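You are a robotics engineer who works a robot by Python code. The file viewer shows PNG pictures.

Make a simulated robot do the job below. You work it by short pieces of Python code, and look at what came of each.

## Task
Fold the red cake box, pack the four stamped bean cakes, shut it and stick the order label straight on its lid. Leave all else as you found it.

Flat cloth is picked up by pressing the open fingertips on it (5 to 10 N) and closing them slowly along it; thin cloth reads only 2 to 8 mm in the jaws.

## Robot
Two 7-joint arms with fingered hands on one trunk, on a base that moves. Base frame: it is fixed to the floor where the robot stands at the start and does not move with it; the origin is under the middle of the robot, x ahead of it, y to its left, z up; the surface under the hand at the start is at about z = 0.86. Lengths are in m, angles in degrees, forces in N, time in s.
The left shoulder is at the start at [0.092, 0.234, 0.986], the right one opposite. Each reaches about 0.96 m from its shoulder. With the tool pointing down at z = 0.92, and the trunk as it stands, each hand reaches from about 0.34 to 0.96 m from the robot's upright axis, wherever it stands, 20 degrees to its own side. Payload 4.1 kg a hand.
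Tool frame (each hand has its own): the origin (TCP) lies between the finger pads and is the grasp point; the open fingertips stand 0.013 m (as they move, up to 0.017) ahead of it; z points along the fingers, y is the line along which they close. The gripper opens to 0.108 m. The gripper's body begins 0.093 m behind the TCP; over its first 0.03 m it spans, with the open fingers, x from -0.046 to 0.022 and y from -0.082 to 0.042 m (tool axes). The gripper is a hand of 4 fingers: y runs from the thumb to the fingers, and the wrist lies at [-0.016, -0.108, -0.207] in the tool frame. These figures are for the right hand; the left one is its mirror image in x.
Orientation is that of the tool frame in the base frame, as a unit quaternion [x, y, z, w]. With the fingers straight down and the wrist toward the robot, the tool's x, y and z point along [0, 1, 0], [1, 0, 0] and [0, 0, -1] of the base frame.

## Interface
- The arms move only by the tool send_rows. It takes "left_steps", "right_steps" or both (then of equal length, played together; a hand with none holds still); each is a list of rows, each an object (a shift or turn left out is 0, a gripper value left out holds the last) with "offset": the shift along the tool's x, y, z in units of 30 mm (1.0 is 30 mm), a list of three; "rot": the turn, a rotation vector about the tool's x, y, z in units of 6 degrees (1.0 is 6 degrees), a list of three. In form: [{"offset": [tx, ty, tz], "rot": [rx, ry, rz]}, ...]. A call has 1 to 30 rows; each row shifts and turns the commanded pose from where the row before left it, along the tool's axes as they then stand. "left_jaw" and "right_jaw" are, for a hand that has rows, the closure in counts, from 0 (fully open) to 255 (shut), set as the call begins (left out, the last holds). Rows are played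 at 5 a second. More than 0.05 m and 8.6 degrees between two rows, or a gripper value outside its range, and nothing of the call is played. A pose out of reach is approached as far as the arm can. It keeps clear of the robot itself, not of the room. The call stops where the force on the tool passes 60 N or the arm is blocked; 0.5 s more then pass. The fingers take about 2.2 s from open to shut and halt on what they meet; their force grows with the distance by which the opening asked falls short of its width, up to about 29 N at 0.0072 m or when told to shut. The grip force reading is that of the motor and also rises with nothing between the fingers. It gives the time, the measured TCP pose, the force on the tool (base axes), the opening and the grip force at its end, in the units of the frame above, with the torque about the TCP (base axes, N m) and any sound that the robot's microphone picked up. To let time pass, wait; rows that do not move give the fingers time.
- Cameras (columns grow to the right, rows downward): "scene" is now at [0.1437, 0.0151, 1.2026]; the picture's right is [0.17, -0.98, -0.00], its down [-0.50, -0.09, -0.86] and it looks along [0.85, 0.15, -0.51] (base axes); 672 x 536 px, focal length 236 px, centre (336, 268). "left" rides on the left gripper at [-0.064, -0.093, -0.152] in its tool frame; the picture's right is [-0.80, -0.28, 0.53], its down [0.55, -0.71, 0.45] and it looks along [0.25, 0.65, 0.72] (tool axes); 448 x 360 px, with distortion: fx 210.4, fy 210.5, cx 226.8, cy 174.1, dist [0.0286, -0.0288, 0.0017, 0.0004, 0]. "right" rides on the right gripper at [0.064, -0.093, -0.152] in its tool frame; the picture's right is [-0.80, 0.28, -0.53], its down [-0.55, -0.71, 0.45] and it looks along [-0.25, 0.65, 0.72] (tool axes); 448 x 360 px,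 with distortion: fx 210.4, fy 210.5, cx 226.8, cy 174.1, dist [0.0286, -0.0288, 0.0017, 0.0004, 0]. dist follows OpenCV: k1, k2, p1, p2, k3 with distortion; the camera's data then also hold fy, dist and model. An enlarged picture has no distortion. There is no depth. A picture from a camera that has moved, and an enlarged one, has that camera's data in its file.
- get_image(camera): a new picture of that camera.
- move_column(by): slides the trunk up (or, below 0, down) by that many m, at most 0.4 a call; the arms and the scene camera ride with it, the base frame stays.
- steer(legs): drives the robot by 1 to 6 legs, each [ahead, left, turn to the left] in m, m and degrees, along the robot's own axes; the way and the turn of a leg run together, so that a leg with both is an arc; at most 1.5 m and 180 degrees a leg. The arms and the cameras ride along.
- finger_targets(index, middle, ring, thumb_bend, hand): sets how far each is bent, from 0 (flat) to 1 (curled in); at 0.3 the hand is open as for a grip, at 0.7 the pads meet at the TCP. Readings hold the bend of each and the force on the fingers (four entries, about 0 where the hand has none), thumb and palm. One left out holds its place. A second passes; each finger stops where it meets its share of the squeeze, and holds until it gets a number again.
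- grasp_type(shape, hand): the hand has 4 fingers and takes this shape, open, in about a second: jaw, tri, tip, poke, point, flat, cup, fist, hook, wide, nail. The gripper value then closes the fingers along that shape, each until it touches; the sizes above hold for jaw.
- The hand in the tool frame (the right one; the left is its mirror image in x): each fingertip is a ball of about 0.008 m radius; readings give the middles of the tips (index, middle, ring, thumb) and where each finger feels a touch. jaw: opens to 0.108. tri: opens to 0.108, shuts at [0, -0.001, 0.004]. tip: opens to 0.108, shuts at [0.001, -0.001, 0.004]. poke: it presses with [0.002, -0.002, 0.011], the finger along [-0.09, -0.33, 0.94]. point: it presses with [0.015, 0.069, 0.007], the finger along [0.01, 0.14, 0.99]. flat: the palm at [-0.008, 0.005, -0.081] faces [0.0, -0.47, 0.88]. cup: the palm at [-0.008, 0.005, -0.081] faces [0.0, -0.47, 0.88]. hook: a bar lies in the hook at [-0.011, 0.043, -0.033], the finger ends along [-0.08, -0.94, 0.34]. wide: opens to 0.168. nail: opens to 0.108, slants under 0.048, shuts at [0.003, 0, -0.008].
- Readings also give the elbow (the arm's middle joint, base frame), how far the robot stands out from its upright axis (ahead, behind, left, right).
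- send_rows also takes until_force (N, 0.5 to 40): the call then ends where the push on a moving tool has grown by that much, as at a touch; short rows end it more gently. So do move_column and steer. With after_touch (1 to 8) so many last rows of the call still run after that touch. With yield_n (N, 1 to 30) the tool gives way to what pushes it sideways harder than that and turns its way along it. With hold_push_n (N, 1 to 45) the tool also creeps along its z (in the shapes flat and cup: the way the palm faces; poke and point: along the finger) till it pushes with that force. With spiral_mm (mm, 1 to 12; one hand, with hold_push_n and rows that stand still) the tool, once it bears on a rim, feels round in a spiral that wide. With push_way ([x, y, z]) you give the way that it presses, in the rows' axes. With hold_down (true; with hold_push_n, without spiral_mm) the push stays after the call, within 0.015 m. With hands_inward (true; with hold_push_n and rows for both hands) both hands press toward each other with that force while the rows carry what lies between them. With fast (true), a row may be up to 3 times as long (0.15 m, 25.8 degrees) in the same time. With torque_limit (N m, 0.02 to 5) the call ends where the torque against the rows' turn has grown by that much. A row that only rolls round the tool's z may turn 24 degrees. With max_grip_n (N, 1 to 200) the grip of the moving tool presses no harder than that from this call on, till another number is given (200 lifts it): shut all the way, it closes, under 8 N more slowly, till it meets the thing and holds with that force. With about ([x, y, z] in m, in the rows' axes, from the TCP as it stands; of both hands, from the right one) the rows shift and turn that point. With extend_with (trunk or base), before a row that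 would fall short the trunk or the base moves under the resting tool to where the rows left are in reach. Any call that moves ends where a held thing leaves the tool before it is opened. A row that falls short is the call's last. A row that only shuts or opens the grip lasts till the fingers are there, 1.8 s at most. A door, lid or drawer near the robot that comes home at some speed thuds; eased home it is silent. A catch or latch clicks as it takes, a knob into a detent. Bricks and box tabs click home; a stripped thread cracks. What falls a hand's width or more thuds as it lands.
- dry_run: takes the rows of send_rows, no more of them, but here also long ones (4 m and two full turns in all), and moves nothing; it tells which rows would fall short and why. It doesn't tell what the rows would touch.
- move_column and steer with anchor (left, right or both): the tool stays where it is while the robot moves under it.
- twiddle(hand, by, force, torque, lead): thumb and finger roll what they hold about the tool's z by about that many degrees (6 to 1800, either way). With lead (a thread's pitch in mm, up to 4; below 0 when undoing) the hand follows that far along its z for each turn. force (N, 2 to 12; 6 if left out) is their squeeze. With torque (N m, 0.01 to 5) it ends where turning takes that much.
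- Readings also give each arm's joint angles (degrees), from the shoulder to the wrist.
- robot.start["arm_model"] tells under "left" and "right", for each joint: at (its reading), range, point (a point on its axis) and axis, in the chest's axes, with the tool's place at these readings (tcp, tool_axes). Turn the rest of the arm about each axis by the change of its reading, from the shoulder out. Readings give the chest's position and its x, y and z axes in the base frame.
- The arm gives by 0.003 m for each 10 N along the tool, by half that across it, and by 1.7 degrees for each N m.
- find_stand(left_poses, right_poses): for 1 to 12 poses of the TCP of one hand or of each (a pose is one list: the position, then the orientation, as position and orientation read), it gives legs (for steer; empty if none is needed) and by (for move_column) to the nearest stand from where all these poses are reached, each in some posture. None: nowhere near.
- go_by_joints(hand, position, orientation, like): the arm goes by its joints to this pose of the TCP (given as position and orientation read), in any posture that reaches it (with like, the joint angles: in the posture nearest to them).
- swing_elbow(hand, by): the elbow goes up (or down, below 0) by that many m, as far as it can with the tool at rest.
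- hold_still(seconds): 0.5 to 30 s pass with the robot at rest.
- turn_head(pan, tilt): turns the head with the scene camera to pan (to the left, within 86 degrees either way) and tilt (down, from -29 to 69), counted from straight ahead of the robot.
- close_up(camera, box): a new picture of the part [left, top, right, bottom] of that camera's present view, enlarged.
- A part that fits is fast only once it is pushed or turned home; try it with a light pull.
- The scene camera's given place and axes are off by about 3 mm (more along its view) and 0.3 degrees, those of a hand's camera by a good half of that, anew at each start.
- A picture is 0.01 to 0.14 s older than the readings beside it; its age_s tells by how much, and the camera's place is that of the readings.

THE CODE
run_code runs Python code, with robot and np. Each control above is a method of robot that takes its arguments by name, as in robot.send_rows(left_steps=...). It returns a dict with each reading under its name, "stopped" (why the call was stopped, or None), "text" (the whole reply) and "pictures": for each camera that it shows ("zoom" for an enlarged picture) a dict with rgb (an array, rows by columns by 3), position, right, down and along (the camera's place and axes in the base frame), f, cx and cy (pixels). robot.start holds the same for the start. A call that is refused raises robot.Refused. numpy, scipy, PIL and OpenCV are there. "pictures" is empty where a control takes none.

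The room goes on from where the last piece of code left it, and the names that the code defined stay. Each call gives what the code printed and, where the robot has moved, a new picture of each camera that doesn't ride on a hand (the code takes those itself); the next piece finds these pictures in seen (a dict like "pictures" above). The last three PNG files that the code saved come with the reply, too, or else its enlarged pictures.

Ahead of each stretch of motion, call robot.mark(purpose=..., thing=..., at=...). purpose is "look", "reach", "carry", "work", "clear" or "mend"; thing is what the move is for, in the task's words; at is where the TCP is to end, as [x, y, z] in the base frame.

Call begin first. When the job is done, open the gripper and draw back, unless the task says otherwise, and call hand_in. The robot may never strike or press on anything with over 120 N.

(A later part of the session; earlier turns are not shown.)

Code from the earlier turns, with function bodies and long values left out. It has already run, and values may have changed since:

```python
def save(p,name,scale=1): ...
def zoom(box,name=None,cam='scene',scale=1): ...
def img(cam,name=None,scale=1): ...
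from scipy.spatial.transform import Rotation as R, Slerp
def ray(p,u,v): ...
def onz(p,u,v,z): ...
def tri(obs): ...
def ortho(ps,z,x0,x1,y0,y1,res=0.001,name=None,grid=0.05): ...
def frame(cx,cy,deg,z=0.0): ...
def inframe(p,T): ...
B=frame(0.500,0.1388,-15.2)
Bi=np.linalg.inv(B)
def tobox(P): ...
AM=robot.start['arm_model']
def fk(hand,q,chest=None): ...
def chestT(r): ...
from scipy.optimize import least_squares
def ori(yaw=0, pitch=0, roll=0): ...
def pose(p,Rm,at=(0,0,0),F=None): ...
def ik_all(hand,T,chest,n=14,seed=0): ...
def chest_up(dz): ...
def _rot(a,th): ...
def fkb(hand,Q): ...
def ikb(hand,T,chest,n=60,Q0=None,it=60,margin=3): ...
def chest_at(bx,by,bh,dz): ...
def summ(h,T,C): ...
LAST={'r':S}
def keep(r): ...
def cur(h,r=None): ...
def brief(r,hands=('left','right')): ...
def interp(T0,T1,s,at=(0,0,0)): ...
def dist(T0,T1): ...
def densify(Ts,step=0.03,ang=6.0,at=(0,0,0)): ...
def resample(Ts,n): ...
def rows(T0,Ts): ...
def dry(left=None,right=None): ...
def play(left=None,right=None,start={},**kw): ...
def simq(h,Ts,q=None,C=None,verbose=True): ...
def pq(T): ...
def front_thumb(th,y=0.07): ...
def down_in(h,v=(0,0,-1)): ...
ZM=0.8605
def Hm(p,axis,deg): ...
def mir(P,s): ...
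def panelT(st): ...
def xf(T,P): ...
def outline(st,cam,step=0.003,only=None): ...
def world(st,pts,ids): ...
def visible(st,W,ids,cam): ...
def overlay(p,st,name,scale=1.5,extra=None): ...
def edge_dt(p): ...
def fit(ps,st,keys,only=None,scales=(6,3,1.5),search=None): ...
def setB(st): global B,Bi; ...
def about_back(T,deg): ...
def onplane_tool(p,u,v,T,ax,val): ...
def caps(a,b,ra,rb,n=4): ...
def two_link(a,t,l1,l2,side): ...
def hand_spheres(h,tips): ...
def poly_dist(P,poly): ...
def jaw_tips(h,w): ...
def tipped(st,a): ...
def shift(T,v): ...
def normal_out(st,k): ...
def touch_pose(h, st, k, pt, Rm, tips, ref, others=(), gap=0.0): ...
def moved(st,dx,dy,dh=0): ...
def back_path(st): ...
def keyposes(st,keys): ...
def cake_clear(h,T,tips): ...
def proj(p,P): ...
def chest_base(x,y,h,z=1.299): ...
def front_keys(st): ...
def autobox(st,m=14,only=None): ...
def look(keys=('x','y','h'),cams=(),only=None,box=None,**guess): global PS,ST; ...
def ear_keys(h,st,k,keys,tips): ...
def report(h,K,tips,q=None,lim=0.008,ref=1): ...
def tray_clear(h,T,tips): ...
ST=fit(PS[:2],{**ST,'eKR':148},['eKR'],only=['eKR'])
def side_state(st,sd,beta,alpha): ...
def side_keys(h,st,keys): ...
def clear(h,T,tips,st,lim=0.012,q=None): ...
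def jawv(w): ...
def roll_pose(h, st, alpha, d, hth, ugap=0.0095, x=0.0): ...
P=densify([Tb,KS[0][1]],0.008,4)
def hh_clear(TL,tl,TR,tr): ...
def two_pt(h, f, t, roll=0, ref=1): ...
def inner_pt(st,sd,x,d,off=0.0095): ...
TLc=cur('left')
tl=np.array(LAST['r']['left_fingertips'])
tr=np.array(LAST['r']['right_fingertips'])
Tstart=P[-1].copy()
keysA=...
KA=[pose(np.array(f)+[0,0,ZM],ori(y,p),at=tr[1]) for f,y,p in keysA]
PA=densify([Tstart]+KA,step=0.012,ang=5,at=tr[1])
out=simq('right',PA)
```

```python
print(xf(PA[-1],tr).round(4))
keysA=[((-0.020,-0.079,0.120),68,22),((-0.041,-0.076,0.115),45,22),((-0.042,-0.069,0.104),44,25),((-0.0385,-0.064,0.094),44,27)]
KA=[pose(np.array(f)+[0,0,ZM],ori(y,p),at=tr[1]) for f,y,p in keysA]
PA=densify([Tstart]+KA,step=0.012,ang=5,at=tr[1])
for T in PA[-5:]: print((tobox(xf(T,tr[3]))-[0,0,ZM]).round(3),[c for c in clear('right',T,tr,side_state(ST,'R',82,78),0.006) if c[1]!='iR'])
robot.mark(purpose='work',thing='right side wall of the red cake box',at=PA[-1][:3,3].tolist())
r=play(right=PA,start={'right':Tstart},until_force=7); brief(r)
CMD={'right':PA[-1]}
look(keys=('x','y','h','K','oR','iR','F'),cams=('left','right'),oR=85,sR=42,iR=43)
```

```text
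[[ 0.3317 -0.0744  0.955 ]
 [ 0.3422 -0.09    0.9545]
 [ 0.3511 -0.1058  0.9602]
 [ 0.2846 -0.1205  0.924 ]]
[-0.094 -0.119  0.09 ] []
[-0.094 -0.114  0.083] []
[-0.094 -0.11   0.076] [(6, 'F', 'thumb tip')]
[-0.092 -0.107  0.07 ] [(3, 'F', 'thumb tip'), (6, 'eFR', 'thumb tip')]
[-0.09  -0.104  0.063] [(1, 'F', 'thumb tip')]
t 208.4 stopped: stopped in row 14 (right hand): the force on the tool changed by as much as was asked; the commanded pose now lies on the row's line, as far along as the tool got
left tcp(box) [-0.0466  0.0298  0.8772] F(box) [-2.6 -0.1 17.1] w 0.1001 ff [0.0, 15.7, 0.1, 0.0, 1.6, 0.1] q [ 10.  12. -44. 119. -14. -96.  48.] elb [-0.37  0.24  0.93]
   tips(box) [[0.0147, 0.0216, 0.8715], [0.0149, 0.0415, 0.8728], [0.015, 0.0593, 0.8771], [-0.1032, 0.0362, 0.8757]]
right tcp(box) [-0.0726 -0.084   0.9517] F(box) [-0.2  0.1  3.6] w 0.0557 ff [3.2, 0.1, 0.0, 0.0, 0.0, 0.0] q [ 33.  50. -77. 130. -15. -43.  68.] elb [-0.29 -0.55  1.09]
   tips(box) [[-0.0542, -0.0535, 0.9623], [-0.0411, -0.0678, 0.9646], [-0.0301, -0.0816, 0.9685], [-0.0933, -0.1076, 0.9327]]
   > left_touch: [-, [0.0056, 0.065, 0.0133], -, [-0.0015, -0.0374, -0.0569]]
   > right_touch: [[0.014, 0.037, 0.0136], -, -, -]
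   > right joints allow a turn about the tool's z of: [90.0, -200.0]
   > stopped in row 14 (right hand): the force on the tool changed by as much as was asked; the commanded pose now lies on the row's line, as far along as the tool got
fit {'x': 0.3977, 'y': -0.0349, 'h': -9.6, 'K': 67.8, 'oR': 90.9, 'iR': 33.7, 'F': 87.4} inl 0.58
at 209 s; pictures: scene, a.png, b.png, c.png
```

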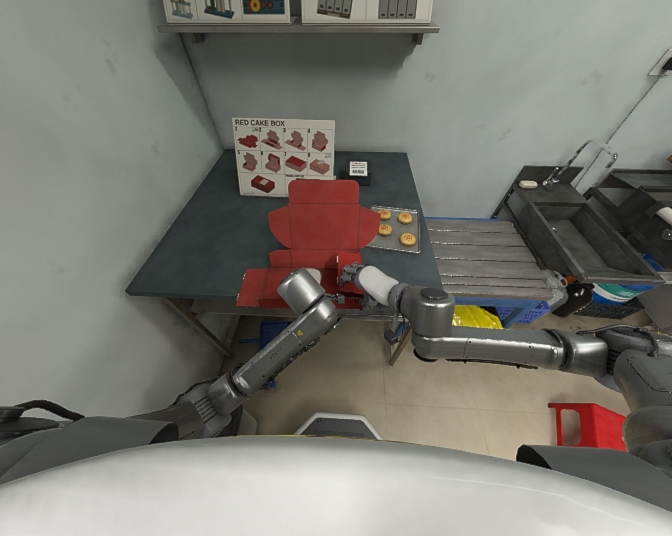

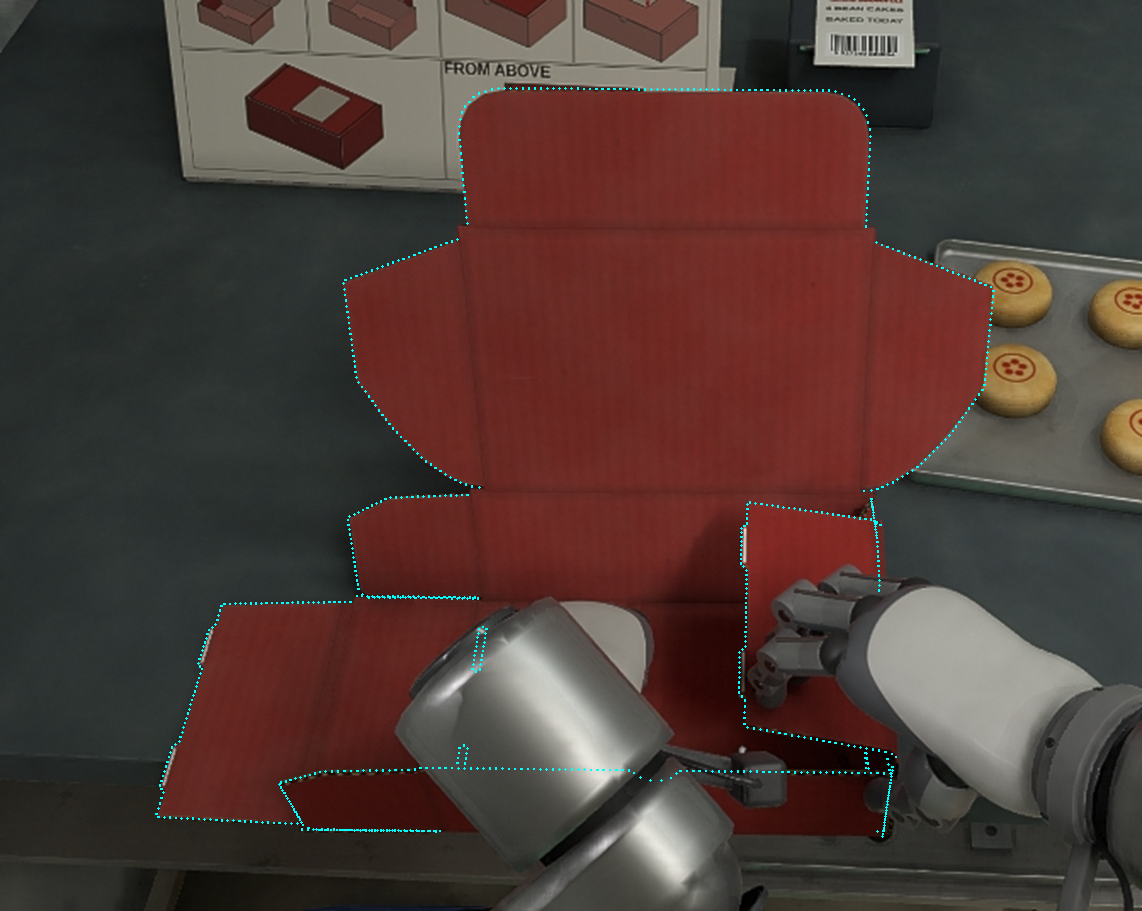

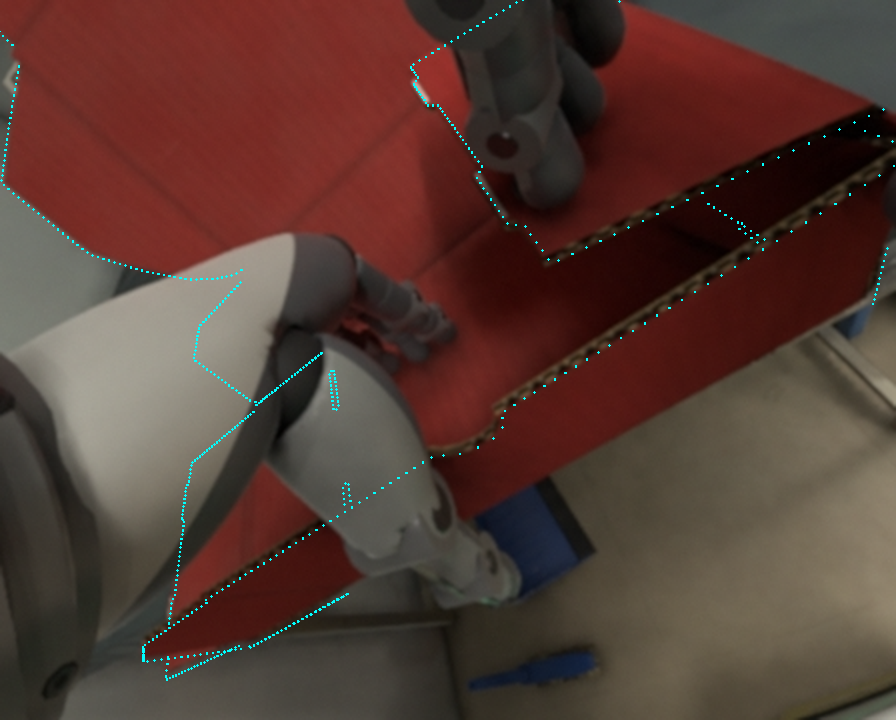

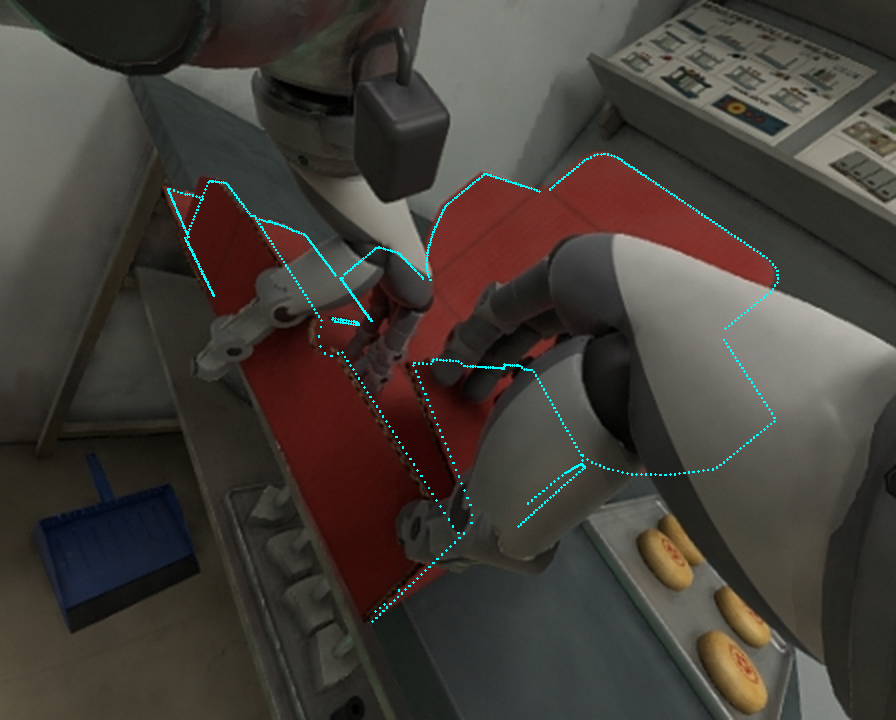

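```python
def flap_pose(h,st,X,Y,pit,roll,yaw=0,k=None):
    sy=1 if h=='left' else -1; k=k or ('dL' if sy>0 else 'dR')
    p=tobox(xf(panelT(st)[k],[X,sy*Y,0])); return pose(p,ori(yaw,pit,roll),at=[0,0,0.003])
C=chestT(LAST['r']); qL=LAST['r']['left_joint angles']
print(AM['left']['range'])
for roll in(0,-20,-35,-50):
  for dp in(0,15):
    o=[]
    for K in(68,90):
        s={**ST,'K':K}; T=flap_pose('left',s,0.235,0.143,K-90+dp,roll)
        Q,el=ikb('left',T,C,Q0=[qL])
        o.append((Q.round().tolist(),[tobox(e).round(2).tolist() for e in el],clear('left',T,jaw_tips('left',0.004),s,0.006)))
    print(roll,dp,tobox(xf(T,[0.016,-0.108,-0.207])).round(2)); [print('    ',x) for x in o]
```

```text
[[-66.0, 170.0], [-23.0, 147.0], [-147.0, 147.0], [2.0, 144.0], [-164.0, 164.0], [-115.0, 115.0], [-172.0, 172.0]]
0 0 [-0.03  0.16  1.23]
     ([[44.0, 19.0, -16.0, 90.0, 26.0, -112.0, 31.0]], [[-0.16, 0.26, 1.07]], [(0, 'dL', 'index tip'), (0, 'dL', 'ring tip'), (1, 'dL', 'middle tip'), (1, 'dL', 'thumb tip'), (4, 'dL', 'index'), (5, 'dL', 'ring'), (6, 'dL', 'middle')])
     ([[28.0, 19.0, -18.0, 118.0, 11.0, -105.0, 34.0]], [[-0.25, 0.28, 1.0]], [(0, 'dL', 'index tip'), (0, 'dL', 'ring tip'), (1, 'dL', 'middle tip'), (1, 'dL', 'thumb tip'), (4, 'dL', 'index'), (5, 'dL', 'ring'), (6, 'dL', 'middle')])
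0 15 [-0.08  0.16  1.19]
     ([[37.0, 19.0, -17.0, 102.0, 17.0, -102.0, 32.0]], [[-0.2, 0.27, 1.03]], [(-1, 'dL', 'ring tip'), (1, 'dL', 'index tip'), (1, 'dL', 'middle tip'), (1, 'dL', 'thumb tip'), (2, 'dL', 'index'), (2, 'dL', 'ring'), (3, 'dL', 'middle')])
     ([[21.0, 23.0, -24.0, 124.0, 0.0, -89.0, 39.0]], [[-0.29, 0.31, 0.98]], [(-1, 'dL', 'ring tip'), (1, 'dL', 'index tip'), (1, 'dL', 'middle tip'), (1, 'dL', 'thumb tip'), (2, 'dL', 'index'), (2, 'dL', 'ring'), (3, 'dL', 'middle')])
-20 0 [-0.03  0.23  1.21]
     ([[40.0, 20.0, -4.0, 91.0, 41.0, -105.0, 31.0]], [[-0.18, 0.28, 1.05]], [(-1, 'dL', 'index tip'), (1, 'dL', 'thumb tip'), (2, 'dL', 'middle tip'), (3, 'dL', 'index'), (4, 'dL', 'ring tip')])
     ([[23.0, 21.0, -8.0, 120.0, 28.0, -95.0, 39.0]], [[-0.28, 0.3, 0.99]], [(0, 'dL', 'index tip'), (1, 'dL', 'middle tip'), (1, 'dL', 'ring tip'), (1, 'dL', 'thumb tip'), (4, 'dL', 'index'), (5, 'dL', 'ring'), (6, 'dL', 'middle')])
-20 15 [-0.08  0.22  1.18]
     ([[32.0, 21.0, -7.0, 104.0, 33.0, -94.0, 34.0]], [[-0.22, 0.29, 1.02]], [(-1, 'dL', 'index tip'), (0, 'dL', 'index'), (1, 'dL', 'thumb tip'), (2, 'dL', 'middle tip'), (3, 'dL', 'ring tip'), (5, 'dL', 'middle'), (6, 'dL', 'ring')])
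     ([[15.0, 23.0, -14.0, 126.0, 14.0, -79.0, 44.0]], [[-0.33, 0.32, 0.97]], [(0, 'dL', 'index tip'), (0, 'dL', 'ring tip'), (1, 'dL', 'middle tip'), (1, 'dL', 'thumb tip'), (2, 'dL', 'index'), (2, 'dL', 'ring'), (3, 'dL', 'middle')])
-35 0 [-0.03  0.28  1.18]
     ([[37.0, 22.0, 1.0, 90.0, 54.0, -99.0, 30.0]], [[-0.2, 0.29, 1.04]], [(-2, 'dL', 'index tip'), (1, 'dL', 'thumb tip'), (2, 'dL', 'index'), (2, 'dL', 'middle tip'), (6, 'dL', 'thumb')])
     ([[19.0, 22.0, -2.0, 119.0, 40.0, -86.0, 41.0]], [[-0.3, 0.32, 0.98]], [(0, 'dL', 'index tip'), (1, 'dL', 'middle tip'), (1, 'dL', 'ring tip'), (1, 'dL', 'thumb tip'), (4, 'dL', 'index'), (5, 'dL', 'ring'), (6, 'dL', 'middle')])
-35 15 [-0.08  0.26  1.15]
     ([[29.0, 22.0, -1.0, 103.0, 46.0, -87.0, 35.0]], [[-0.24, 0.31, 1.01]], [(-2, 'dL', 'index tip'), (0, 'dL', 'index'), (1, 'dL', 'thumb tip'), (3, 'dL', 'middle tip'), (6, 'dL', 'middle'), (6, 'dL', 'ring tip')])
     ([[11.0, 22.0, -9.0, 125.0, 25.0, -70.0, 47.0]], [[-0.35, 0.33, 0.96]], [(0, 'dL', 'index tip'), (0, 'dL', 'ring tip'), (1, 'dL', 'index'), (1, 'dL', 'middle tip'), (1, 'dL', 'thumb tip'), (2, 'dL', 'ring'), (4, 'dL', 'middle')])
-50 0 [-0.03  0.31  1.14]
     ([[35.0, 23.0, 5.0, 86.0, 67.0, -92.0, 27.0]], [[-0.21, 0.31, 1.04]], [(-3, 'dL', 'index tip'), (1, 'dL', 'index'), (1, 'dL', 'thumb tip'), (3, 'dL', 'middle tip'), (5, 'dL', 'thumb')])
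     ([[15.0, 22.0, 3.0, 117.0, 53.0, -76.0, 41.0]], [[-0.33, 0.33, 0.97]], [(0, 'dL', 'index tip'), (1, 'dL', 'middle tip'), (1, 'dL', 'ring tip'), (1, 'dL', 'thumb tip'), (4, 'dL', 'index'), (5, 'dL', 'ring'), (6, 'dL', 'middle')])
-50 15 [-0.08  0.29  1.12]
     ([[26.0, 23.0, 3.0, 99.0, 60.0, -79.0, 34.0]], [[-0.26, 0.32, 1.0]], [(-3, 'dL', 'index tip'), (0, 'dL', 'index'), (1, 'dL', 'thumb tip'), (3, 'dL', 'middle tip')])
     ([[8.0, 22.0, -4.0, 123.0, 36.0, -60.0, 49.0]], [[-0.38, 0.33, 0.95]], [(0, 'dL', 'index tip'), (0, 'dL', 'ring tip'), (1, 'dL', 'index'), (1, 'dL', 'middle tip'), (1, 'dL', 'thumb tip'), (2, 'dL', 'ring'), (4, 'dL', 'middle')])
at 209 s; pictures: none, as the robot has not moved
```

```python
def rot_about(T,p_tool,axis_box,deg):
    p=xf(T,p_tool); a=B[:3,:3]@np.array(axis_box,float); a/=np.linalg.norm(a)
    Rm=R.from_rotvec(a*np.radians(deg)).as_matrix(); T2=T.copy(); T2[:3,:3]=Rm@T[:3,:3]; T2[:3,3]=p+Rm@(T[:3,3]-p); return T2
tr=np.array(LAST['r']['right_fingertips']); TR=cur('right')
ya=np.radians(44)
TR2=shift(rot_about(TR,tr[0],[np.sin(ya),-np.cos(ya),0],8),[0.000,-0.002,0.0015])
print((tobox(xf(TR2,tr))-[0,0,ZM]).round(4))
PR=[interp(TR,TR2,s,tr[0]) for s in(0.33,0.67,1)]
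TL=cur('left'); PL=[TL,TL]+[shift(TL,[0,0,z]) for z in(0.004,0.008,0.013,0.019,0.026,0.034)]
print([hh_clear(a,tl,TR2,tr) for a in PL[1::3]])
simq('right',PR)
robot.mark(purpose='reach',thing='back wall of the red cake box (by its left lid flap)',at=flap_pose('left',ST,0.24,0.135,-10,-35)[:3,3].tolist())
r=play(left=PL,right=PR); brief(r)
look(keys=('x','y','h','K','oR','iR','F'),cams=('left','right'))
```

```text
Traceback (most recent call last):
  File "code81", line 8, in <module>
    print((tobox(xf(TR2,tr))-[0,0,ZM]).round(4))
           ~~~~~^^^^^^^^^^^^
  File "code6", line 6, in tobox
    def tobox(P): return (Bi@np.append(P,1))[:3]
                          ~~^~~~~~~~~~~~~~~
ValueError: matmul: Input operand 1 has a mismatch in its core dimension 0, with gufunc signature (n?,k),(k,m?)->(n?,m?) (size 13 is different from 4)
at 209 s; pictures: none, as the robot has not moved
```

```python
def bh(P): return (xf(Bi,P)-[0,0,ZM]).round(4)
print(bh(xf(TR2,tr)))
PR=[interp(TR,TR2,s,tr[0]) for s in(0.33,0.67,1)]
TL=cur('left'); PL=[TL,TL]+[shift(TL,[0,0,z]) for z in(0.004,0.008,0.013,0.019,0.026,0.034)]
print([hh_clear(a,tl,TR2,tr) for a in PL[1::3]])
simq('right',PR)
robot.mark(purpose='reach',thing='back wall of the red cake box (by its left lid flap)',at=flap_pose('left',ST,0.24,0.135,-10,-35)[:3,3].tolist())
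r=play(left=PL,right=PR); brief(r)
look(keys=('x','y','h','K','oR','iR','F'),cams=('left','right'))
```

```text
[[-0.0551 -0.0551  0.1033]
 [-0.0423 -0.0697  0.1054]
 [-0.0317 -0.0839  0.1091]
 [-0.091  -0.1058  0.0648]]
[(0.036, 'camera', 'index'), (0.037, 'camera', 'index'), (0.043, 'camera', 'palm')]
    [ 30.  50. -75. 128. -19. -40.  69.] [-0.31 -0.55  1.08]
    [ 27.  49. -73. 126. -23. -36.  70.] [-0.33 -0.55  1.07]
    [ 23.  48. -70. 124. -28. -33.  71.] [-0.34 -0.55  1.06]
    [ 23.  48. -70. 124. -28. -33.  71.] [-0.34 -0.55  1.06]
t 211.2 stopped: None
left tcp(box) [-0.0474  0.0279  0.9024] F(box) [ 0.2  0.6 -0.4] w 0.105 ff [0.0, 0.0, 0.0, 0.0, 0.0, 0.0] q [  14.   13.  -44.  123.   -9. -103.   49.] elb [-0.34  0.25  0.94]
   tips(box) [[0.0136, 0.0196, 0.8943], [0.0131, 0.0394, 0.8955], [0.0142, 0.0573, 0.9], [-0.1088, 0.034, 0.9033]]
right tcp(box) [-0.0724 -0.0851  0.9476] F(box) [-0.5  0.3  0.8] w 0.0564 ff [1.4, 0.0, 0.0, 0.0, 0.8, 0.0] q [ 24.  48. -71. 126. -27. -34.  70.] elb [-0.34 -0.54  1.06]
   tips(box) [[-0.0546, -0.0554, 0.9633], [-0.0422, -0.0705, 0.9647], [-0.0316, -0.0847, 0.9683], [-0.0913, -0.1068, 0.9247]]
   > right_touch: [[0.013, 0.0369, 0.0132], -, -, [-0.0073, -0.0304, 0.0054]]
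   > left joints allow a turn about the tool's z of: [280.0, -40.0]
   > right joints allow a turn about the tool's z of: [60.0, -220.0]
fit {'x': 0.4053, 'y': -0.0329, 'h': -8.0, 'K': 68.0, 'oR': 89.1, 'iR': 33.4, 'F': 78.8} inl 0.63
at 211 s; pictures: scene, a.png, b.png, c.png
```

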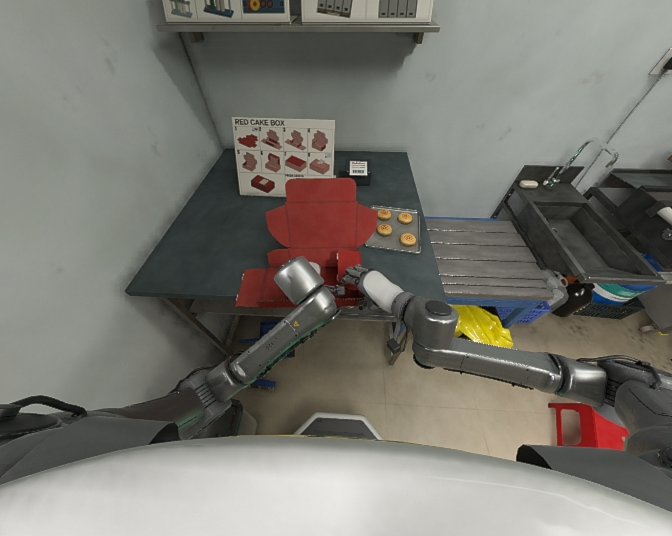

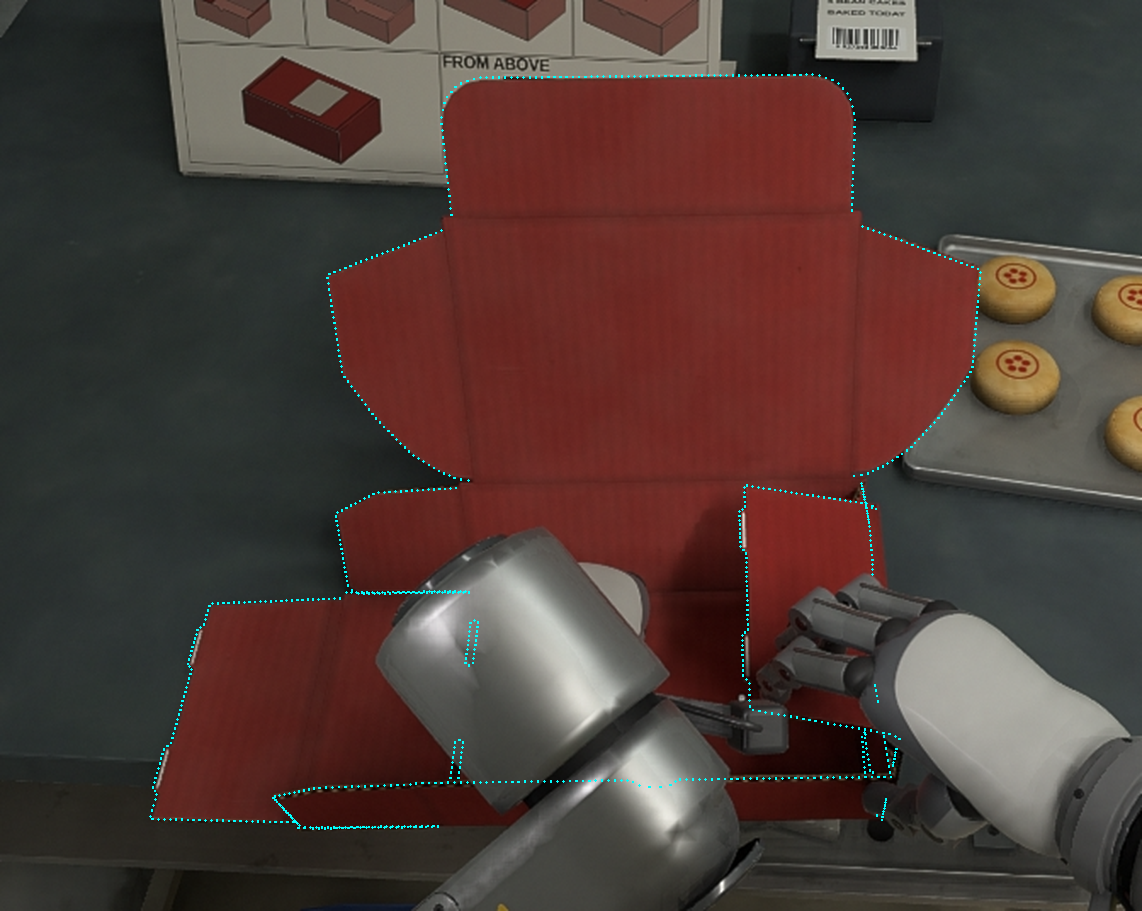

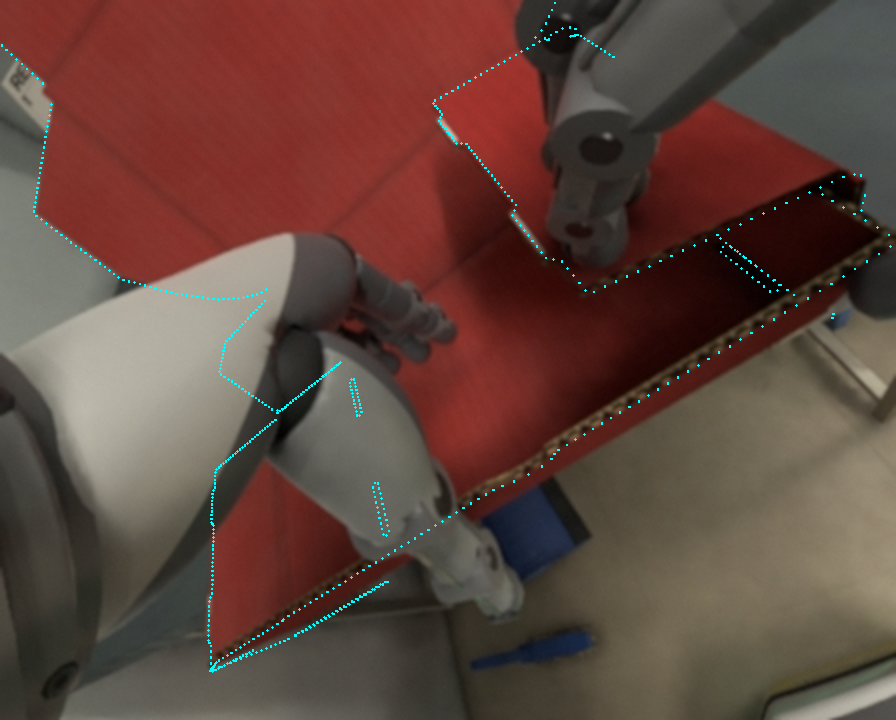

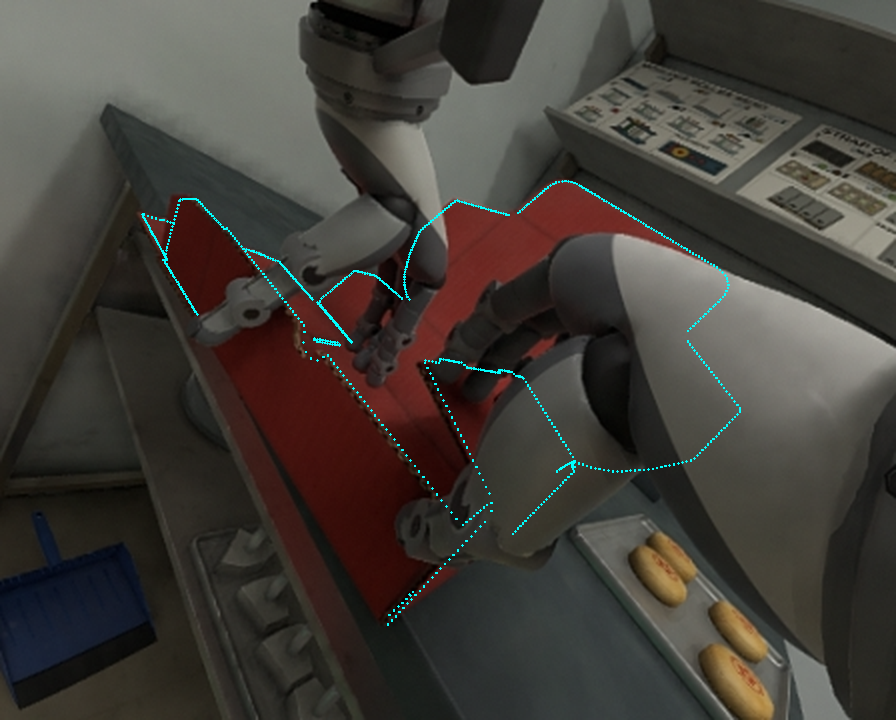

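```python
print(bh(xf(cur('right'),np.array(LAST['r']['right_fingertips']))))
def flapT(h,st,X,Y,dp,roll,K=None):
    sy=1 if h=='left' else -1; k='dL' if sy>0 else 'dR'; K=st['K']+st['lid']
    p=xf(panelT(st)[k],[X,sy*Y,0]); F=frame(st['x'],st['y'],st['h'])
    T=np.eye(4); T[:3,:3]=F[:3,:3]@R.from_euler('y',90-K,degrees=True).as_matrix()@ori(0,dp,roll); T[:3,3]=p-T[:3,:3]@[0,0,0.003]; return T
def along(T,v): 
    T=T.copy(); T[:3,3]+=T[:3,:3]@np.array(v,float); return T
TL=cur('left'); tlo=jaw_tips('left',0.108)
Tp=flapT('left',ST,0.238,0.136,12,-35)
Tpre=along(Tp,[0,0,-0.07])
v1=shift(rot_about(TL,[0,0,0],[0,-1,0],5),[0.0,0.02,0.065])
v2=pose([0.02,0.14,ZM+0.185],ori(0,3,-18))
v3=pose([0.09,0.185,ZM+0.22],ori(0,-5,-30))
PL=densify([TL,v1,v2,v3,Tpre],step=0.035,ang=7)+densify([Tpre,Tp],step=0.025)
out=simq('left',PL); TR=cur('right'); tr=np.array(LAST['r']['right_fingertips'])
for T,(q,e) in zip(PL,out): print(bh(T[:3,3]),hh_clear(T,tlo,TR,tr)[0],clear('left',T,tlo,ST,0.012,q=q))
dry(left=PL)
```

```text
[[-0.0634 -0.0568  0.1028]
 [-0.0515 -0.0722  0.1042]
 [-0.0413 -0.0867  0.1078]
 [-0.1016 -0.1071  0.0642]]
    [  16.   14.  -43.  126.   -9. -106.   48.] [-0.33  0.26  0.94]
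    [  17.   15.  -36.  133.   -4. -108.   46.] [-0.32  0.27  0.95]
    [  18.   17.  -23.  135.    8. -105.   44.] [-0.31  0.29  0.96]
    [  19.   19.   -9.  134.   21. -102.   42.] [-0.3   0.3   0.97]
    [  26.   21.    2.  124.   37. -103.   40.] [-0.26  0.31  1.  ]
    [  32.   22.    6.  111.   41. -102.   42.] [-0.22  0.31  1.02]
    [  34.   19.    3.  104.   37. -100.   46.] [-0.21  0.29  1.02]
    [ 31.  16.   0. 103.  33. -96.  46.] [-0.23  0.27  1.01]
    [ 31.  16.   0. 103.  33. -96.  46.] [-0.23  0.27  1.01]
[-0.0538  0.0363  0.0744] 0.061 []
[-0.0538  0.0463  0.1069] 0.087 []
[-0.0391  0.0651  0.1225] 0.115 []
[-0.0243  0.0838  0.1381] 0.136 []
[-0.0095  0.1025  0.1538] 0.155 []
[0.0052 0.1213 0.1694] 0.176 []
[0.02  0.14  0.185] 0.199 []
[0.0433 0.155  0.1967] 0.222 []
[0.0667 0.17   0.2083] 0.246 []
[0.09  0.185 0.22 ] 0.272 []
[0.1185 0.181  0.2143] 0.273 []
[0.147  0.177  0.2087] 0.277 []
[0.1442 0.1639 0.1895] 0.261 []
[0.1415 0.1508 0.1704] 0.246 []
[0.1387 0.1377 0.1513] 0.229 []
every row is in reach
left fingertips at the last pose, as now bent (base frame): [[0.621, 0.076, 1.0], [0.619, 0.092, 0.989], [0.619, 0.109, 0.983], [0.501, 0.092, 1.021]]
at 211 s; pictures: scene
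```

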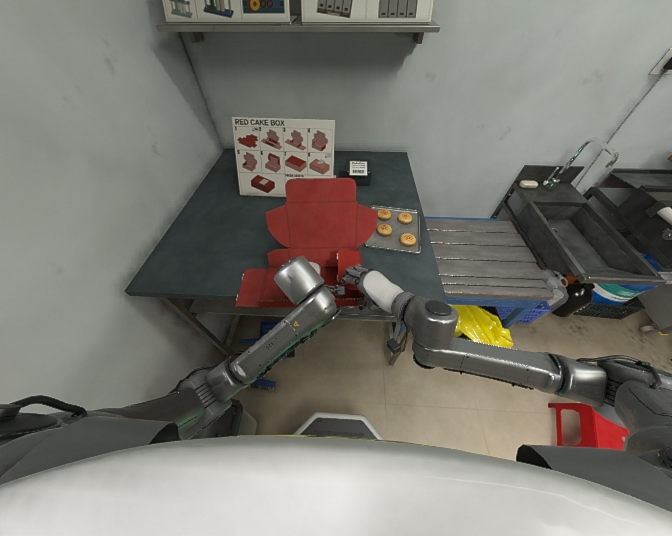

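```python
robot.mark(purpose='reach',thing='back wall of the red cake box (by its left lid flap)',at=Tp[:3,3].tolist())
r=play(left=PL)
if not r['stopped']:
    r=keep(robot.send_rows(left_steps=[{}],left_jaw=255,max_grip_n=10))
brief(r)
look(keys=('x','y','h','K','lid','dL','oR','iR','F'),cams=('left','right'))
```

```text
t 220.0 stopped: None
left tcp(box) [0.1392 0.1414 1.0113] F(box) [-0.2 -0.1  0.7] w 0.0 ff [3.6, 3.9, 1.6, 0.0, 8.9, 0.0] q [ 30.  19.  -2. 105.  36. -95.  48.] elb [-0.23  0.29  1.  ]
   tips(box) [[0.145, 0.133, 1.0105], [0.1401, 0.1472, 1.0021], [0.1358, 0.1629, 0.9955], [0.1285, 0.1368, 1.0126]]
right tcp(box) [-0.0828 -0.0834  0.9466] F(box) [-0.8  0.3  0.9] w 0.0562 ff [1.3, 0.0, 0.0, 0.0, 0.0, 0.0] q [ 24.  48. -71. 126. -27. -34.  70.] elb [-0.36 -0.54  1.06]
   tips(box) [[-0.0656, -0.0562, 0.9629], [-0.0522, -0.0696, 0.9638], [-0.042, -0.084, 0.9674], [-0.1022, -0.1046, 0.9237]]
   > left_mean force: [-0.09, -0.02, 0.02]
   > left_touch: [[-0.0078, -0.001, 0.0023], [0.009, -0.0023, 0.0036], [0.0273, -0.002, -0.0007], [0.0001, -0.0052, 0.004]]
   > right_mean force: [-0.08, -0.29, 1.14]
   > right_touch: [[0.0132, 0.0369, 0.0133], -, -, -]
   > left joints allow a turn about the tool's z of: [140.0, -150.0]
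fit {'x': 0.4085, 'y': -0.0314, 'h': -7.1, 'K': 67.6, 'lid': 1.3, 'dL': 7.1, 'oR': 86.9, 'iR': 38.5, 'F': 77.4} inl 0.75
at 220 s; pictures: scene, a.png, b.png, c.png
```

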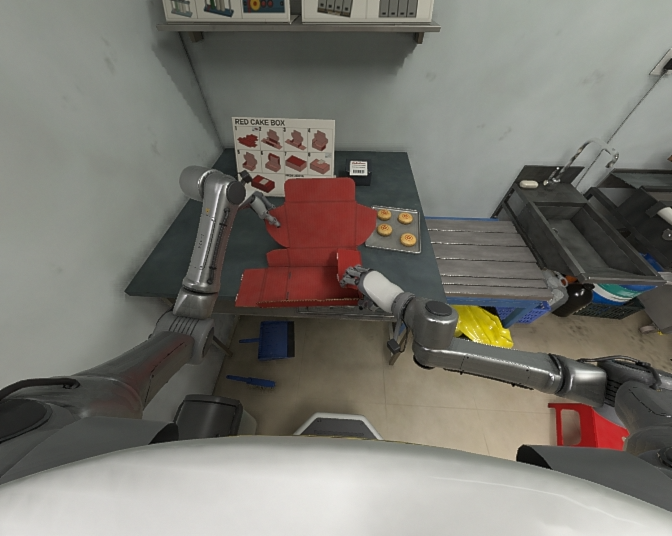

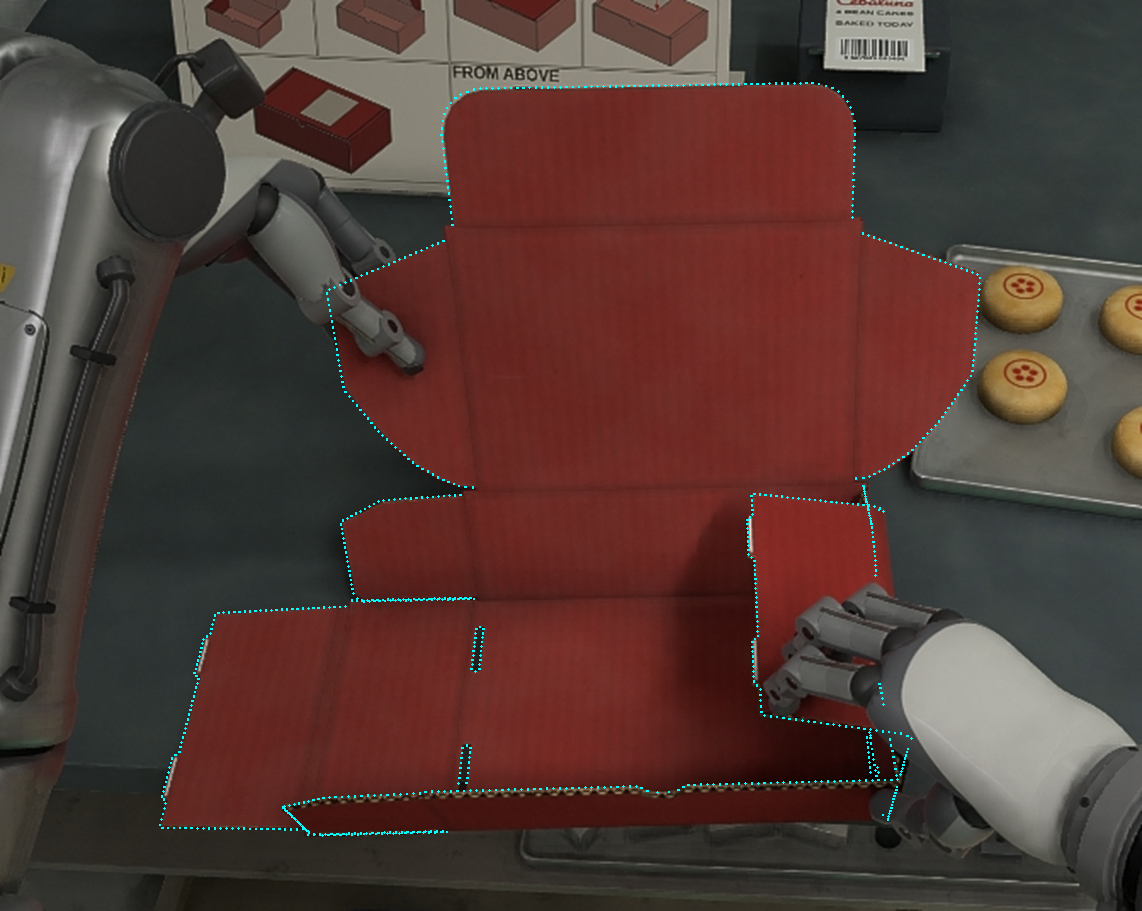

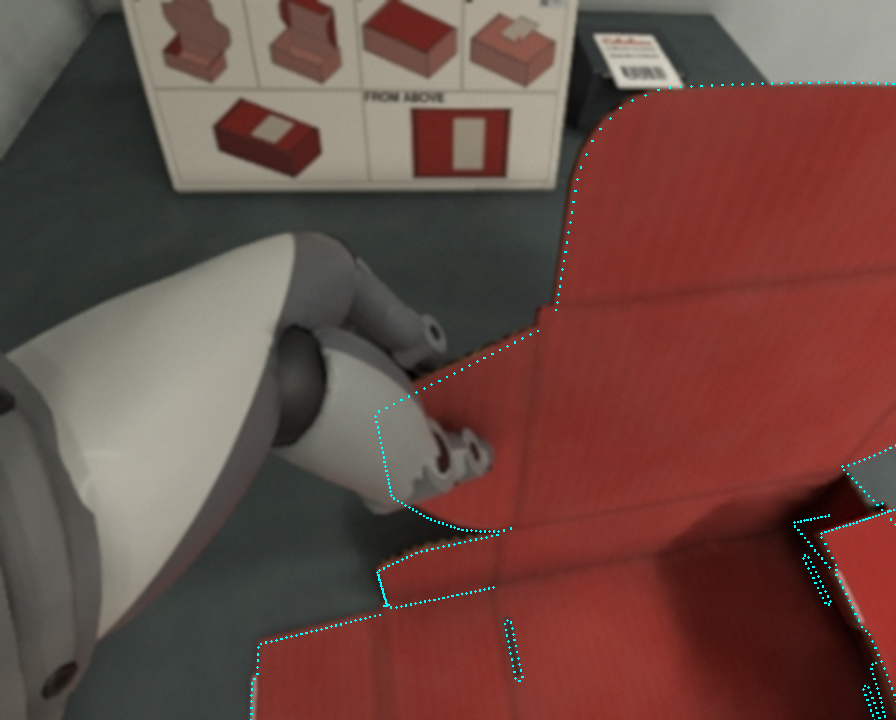

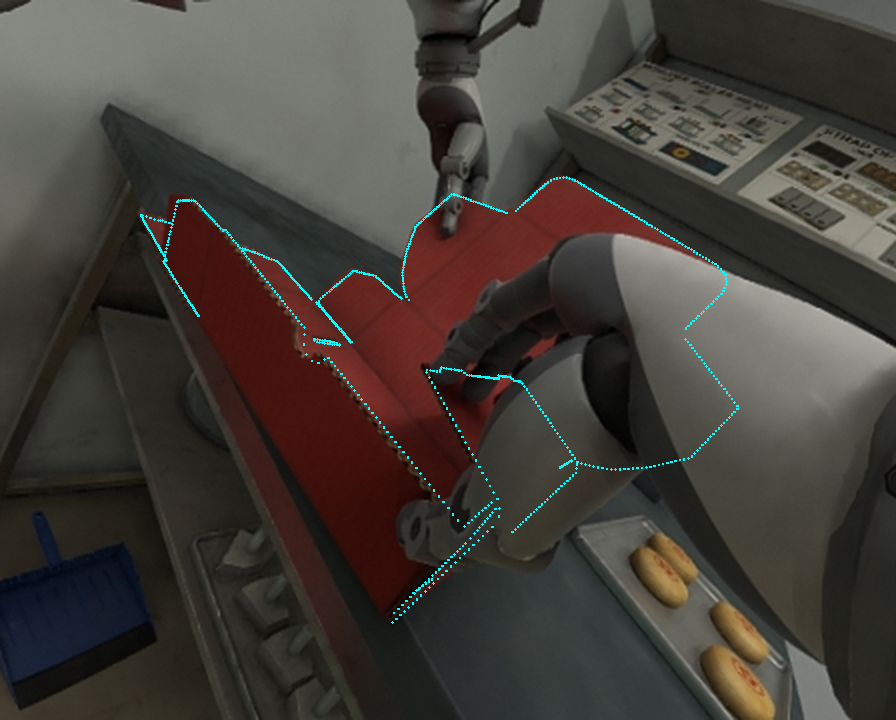

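```python
def hinge(T,p_box,axis_box,deg):
    p=xf(B,p_box); a=B[:3,:3]@np.array(axis_box,float)
    Rm=R.from_rotvec(a*np.radians(deg)).as_matrix(); T2=T.copy(); T2[:3,:3]=Rm@T[:3,:3]; T2[:3,3]=p+Rm@(T[:3,3]-p); return T2
TL=cur('left')
PL=[shift(hinge(TL,[0.077,0,ZM],[0,-1,0],24*s),[0,0,-0.002*min(1,3*s)]) for s in np.linspace(0,1,9)[1:]]
print(bh(PL[-1][:3,3])); simq('left',PL)
robot.mark(purpose='work',thing='back wall of the red cake box',at=PL[-1][:3,3].tolist())
r=play(left=PL,until_force=8); brief(r)
look(keys=('x','y','h','K','lid','dL','oR','iR','F'),cams=('left','right'),K=85,lid=4)
```

```text
[0.0716 0.1374 0.1606]
    [ 29.  19.  -2. 107.  35. -93.  48.] [-0.24  0.29  1.  ]
    [ 27.  19.  -2. 110.  33. -91.  47.] [-0.25  0.3   0.99]
    [ 24.  18.  -2. 113.  32. -89.  46.] [-0.26  0.3   0.98]
    [ 22.  18.  -2. 116.  30. -87.  46.] [-0.28  0.3   0.98]
    [ 20.  17.  -3. 119.  29. -85.  45.] [-0.29  0.3   0.97]
    [ 17.  17.  -3. 121.  27. -82.  44.] [-0.31  0.3   0.96]
    [ 15.  16.  -3. 124.  26. -80.  43.] [-0.33  0.3   0.95]
    [ 13.  16.  -3. 126.  24. -77.  41.] [-0.34  0.3   0.95]
    [ 13.  16.  -3. 126.  24. -77.  41.] [-0.34  0.3   0.95]
t 223.2 stopped: None
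left tcp(box) [0.0705 0.1371 1.0226] F(box) [0.5 1.  2.5] w 0.0 ff [3.7, 4.0, 1.7, 0.1, 8.8, 0.0] q [ 12.  16.  -4. 127.  24. -77.  42.] elb [-0.34  0.3   0.95]
   tips(box) [[0.076, 0.1286, 1.0241], [0.0747, 0.1434, 1.015], [0.0725, 0.16, 1.0067], [0.0612, 0.1337, 1.0185]]
right tcp(box) [-0.0869 -0.0844  0.9465] F(box) [-1.5  0.2  0.1] w 0.0566 ff [1.0, 0.0, 0.0, 0.0, 0.1, 0.0] q [ 24.  48. -71. 126. -27. -34.  70.] elb [-0.37 -0.54  1.06]
   tips(box) [[-0.0684, -0.0565, 0.9627], [-0.0562, -0.071, 0.9637], [-0.0461, -0.0856, 0.9673], [-0.1066, -0.1053, 0.9236]]
   > left_touch: [[-0.0091, -0.0008, 0.0029], [0.0097, -0.0025, 0.0039], [0.0263, -0.004, -0.0003], [-0.0006, -0.0036, 0.0034]]
   > right_touch: [[0.0128, 0.0383, 0.0134], -, -, -]
   > left joints allow a turn about the tool's z of: [240.0, -60.0]
fit {'x': 0.4074, 'y': -0.0321, 'h': -7.1, 'K': 88.6, 'lid': 5.0, 'dL': 8.8, 'oR': 87.3, 'iR': 36.3, 'F': 77.7} inl 0.78
at 223 s; pictures: scene, a.png, b.png, c.png
```

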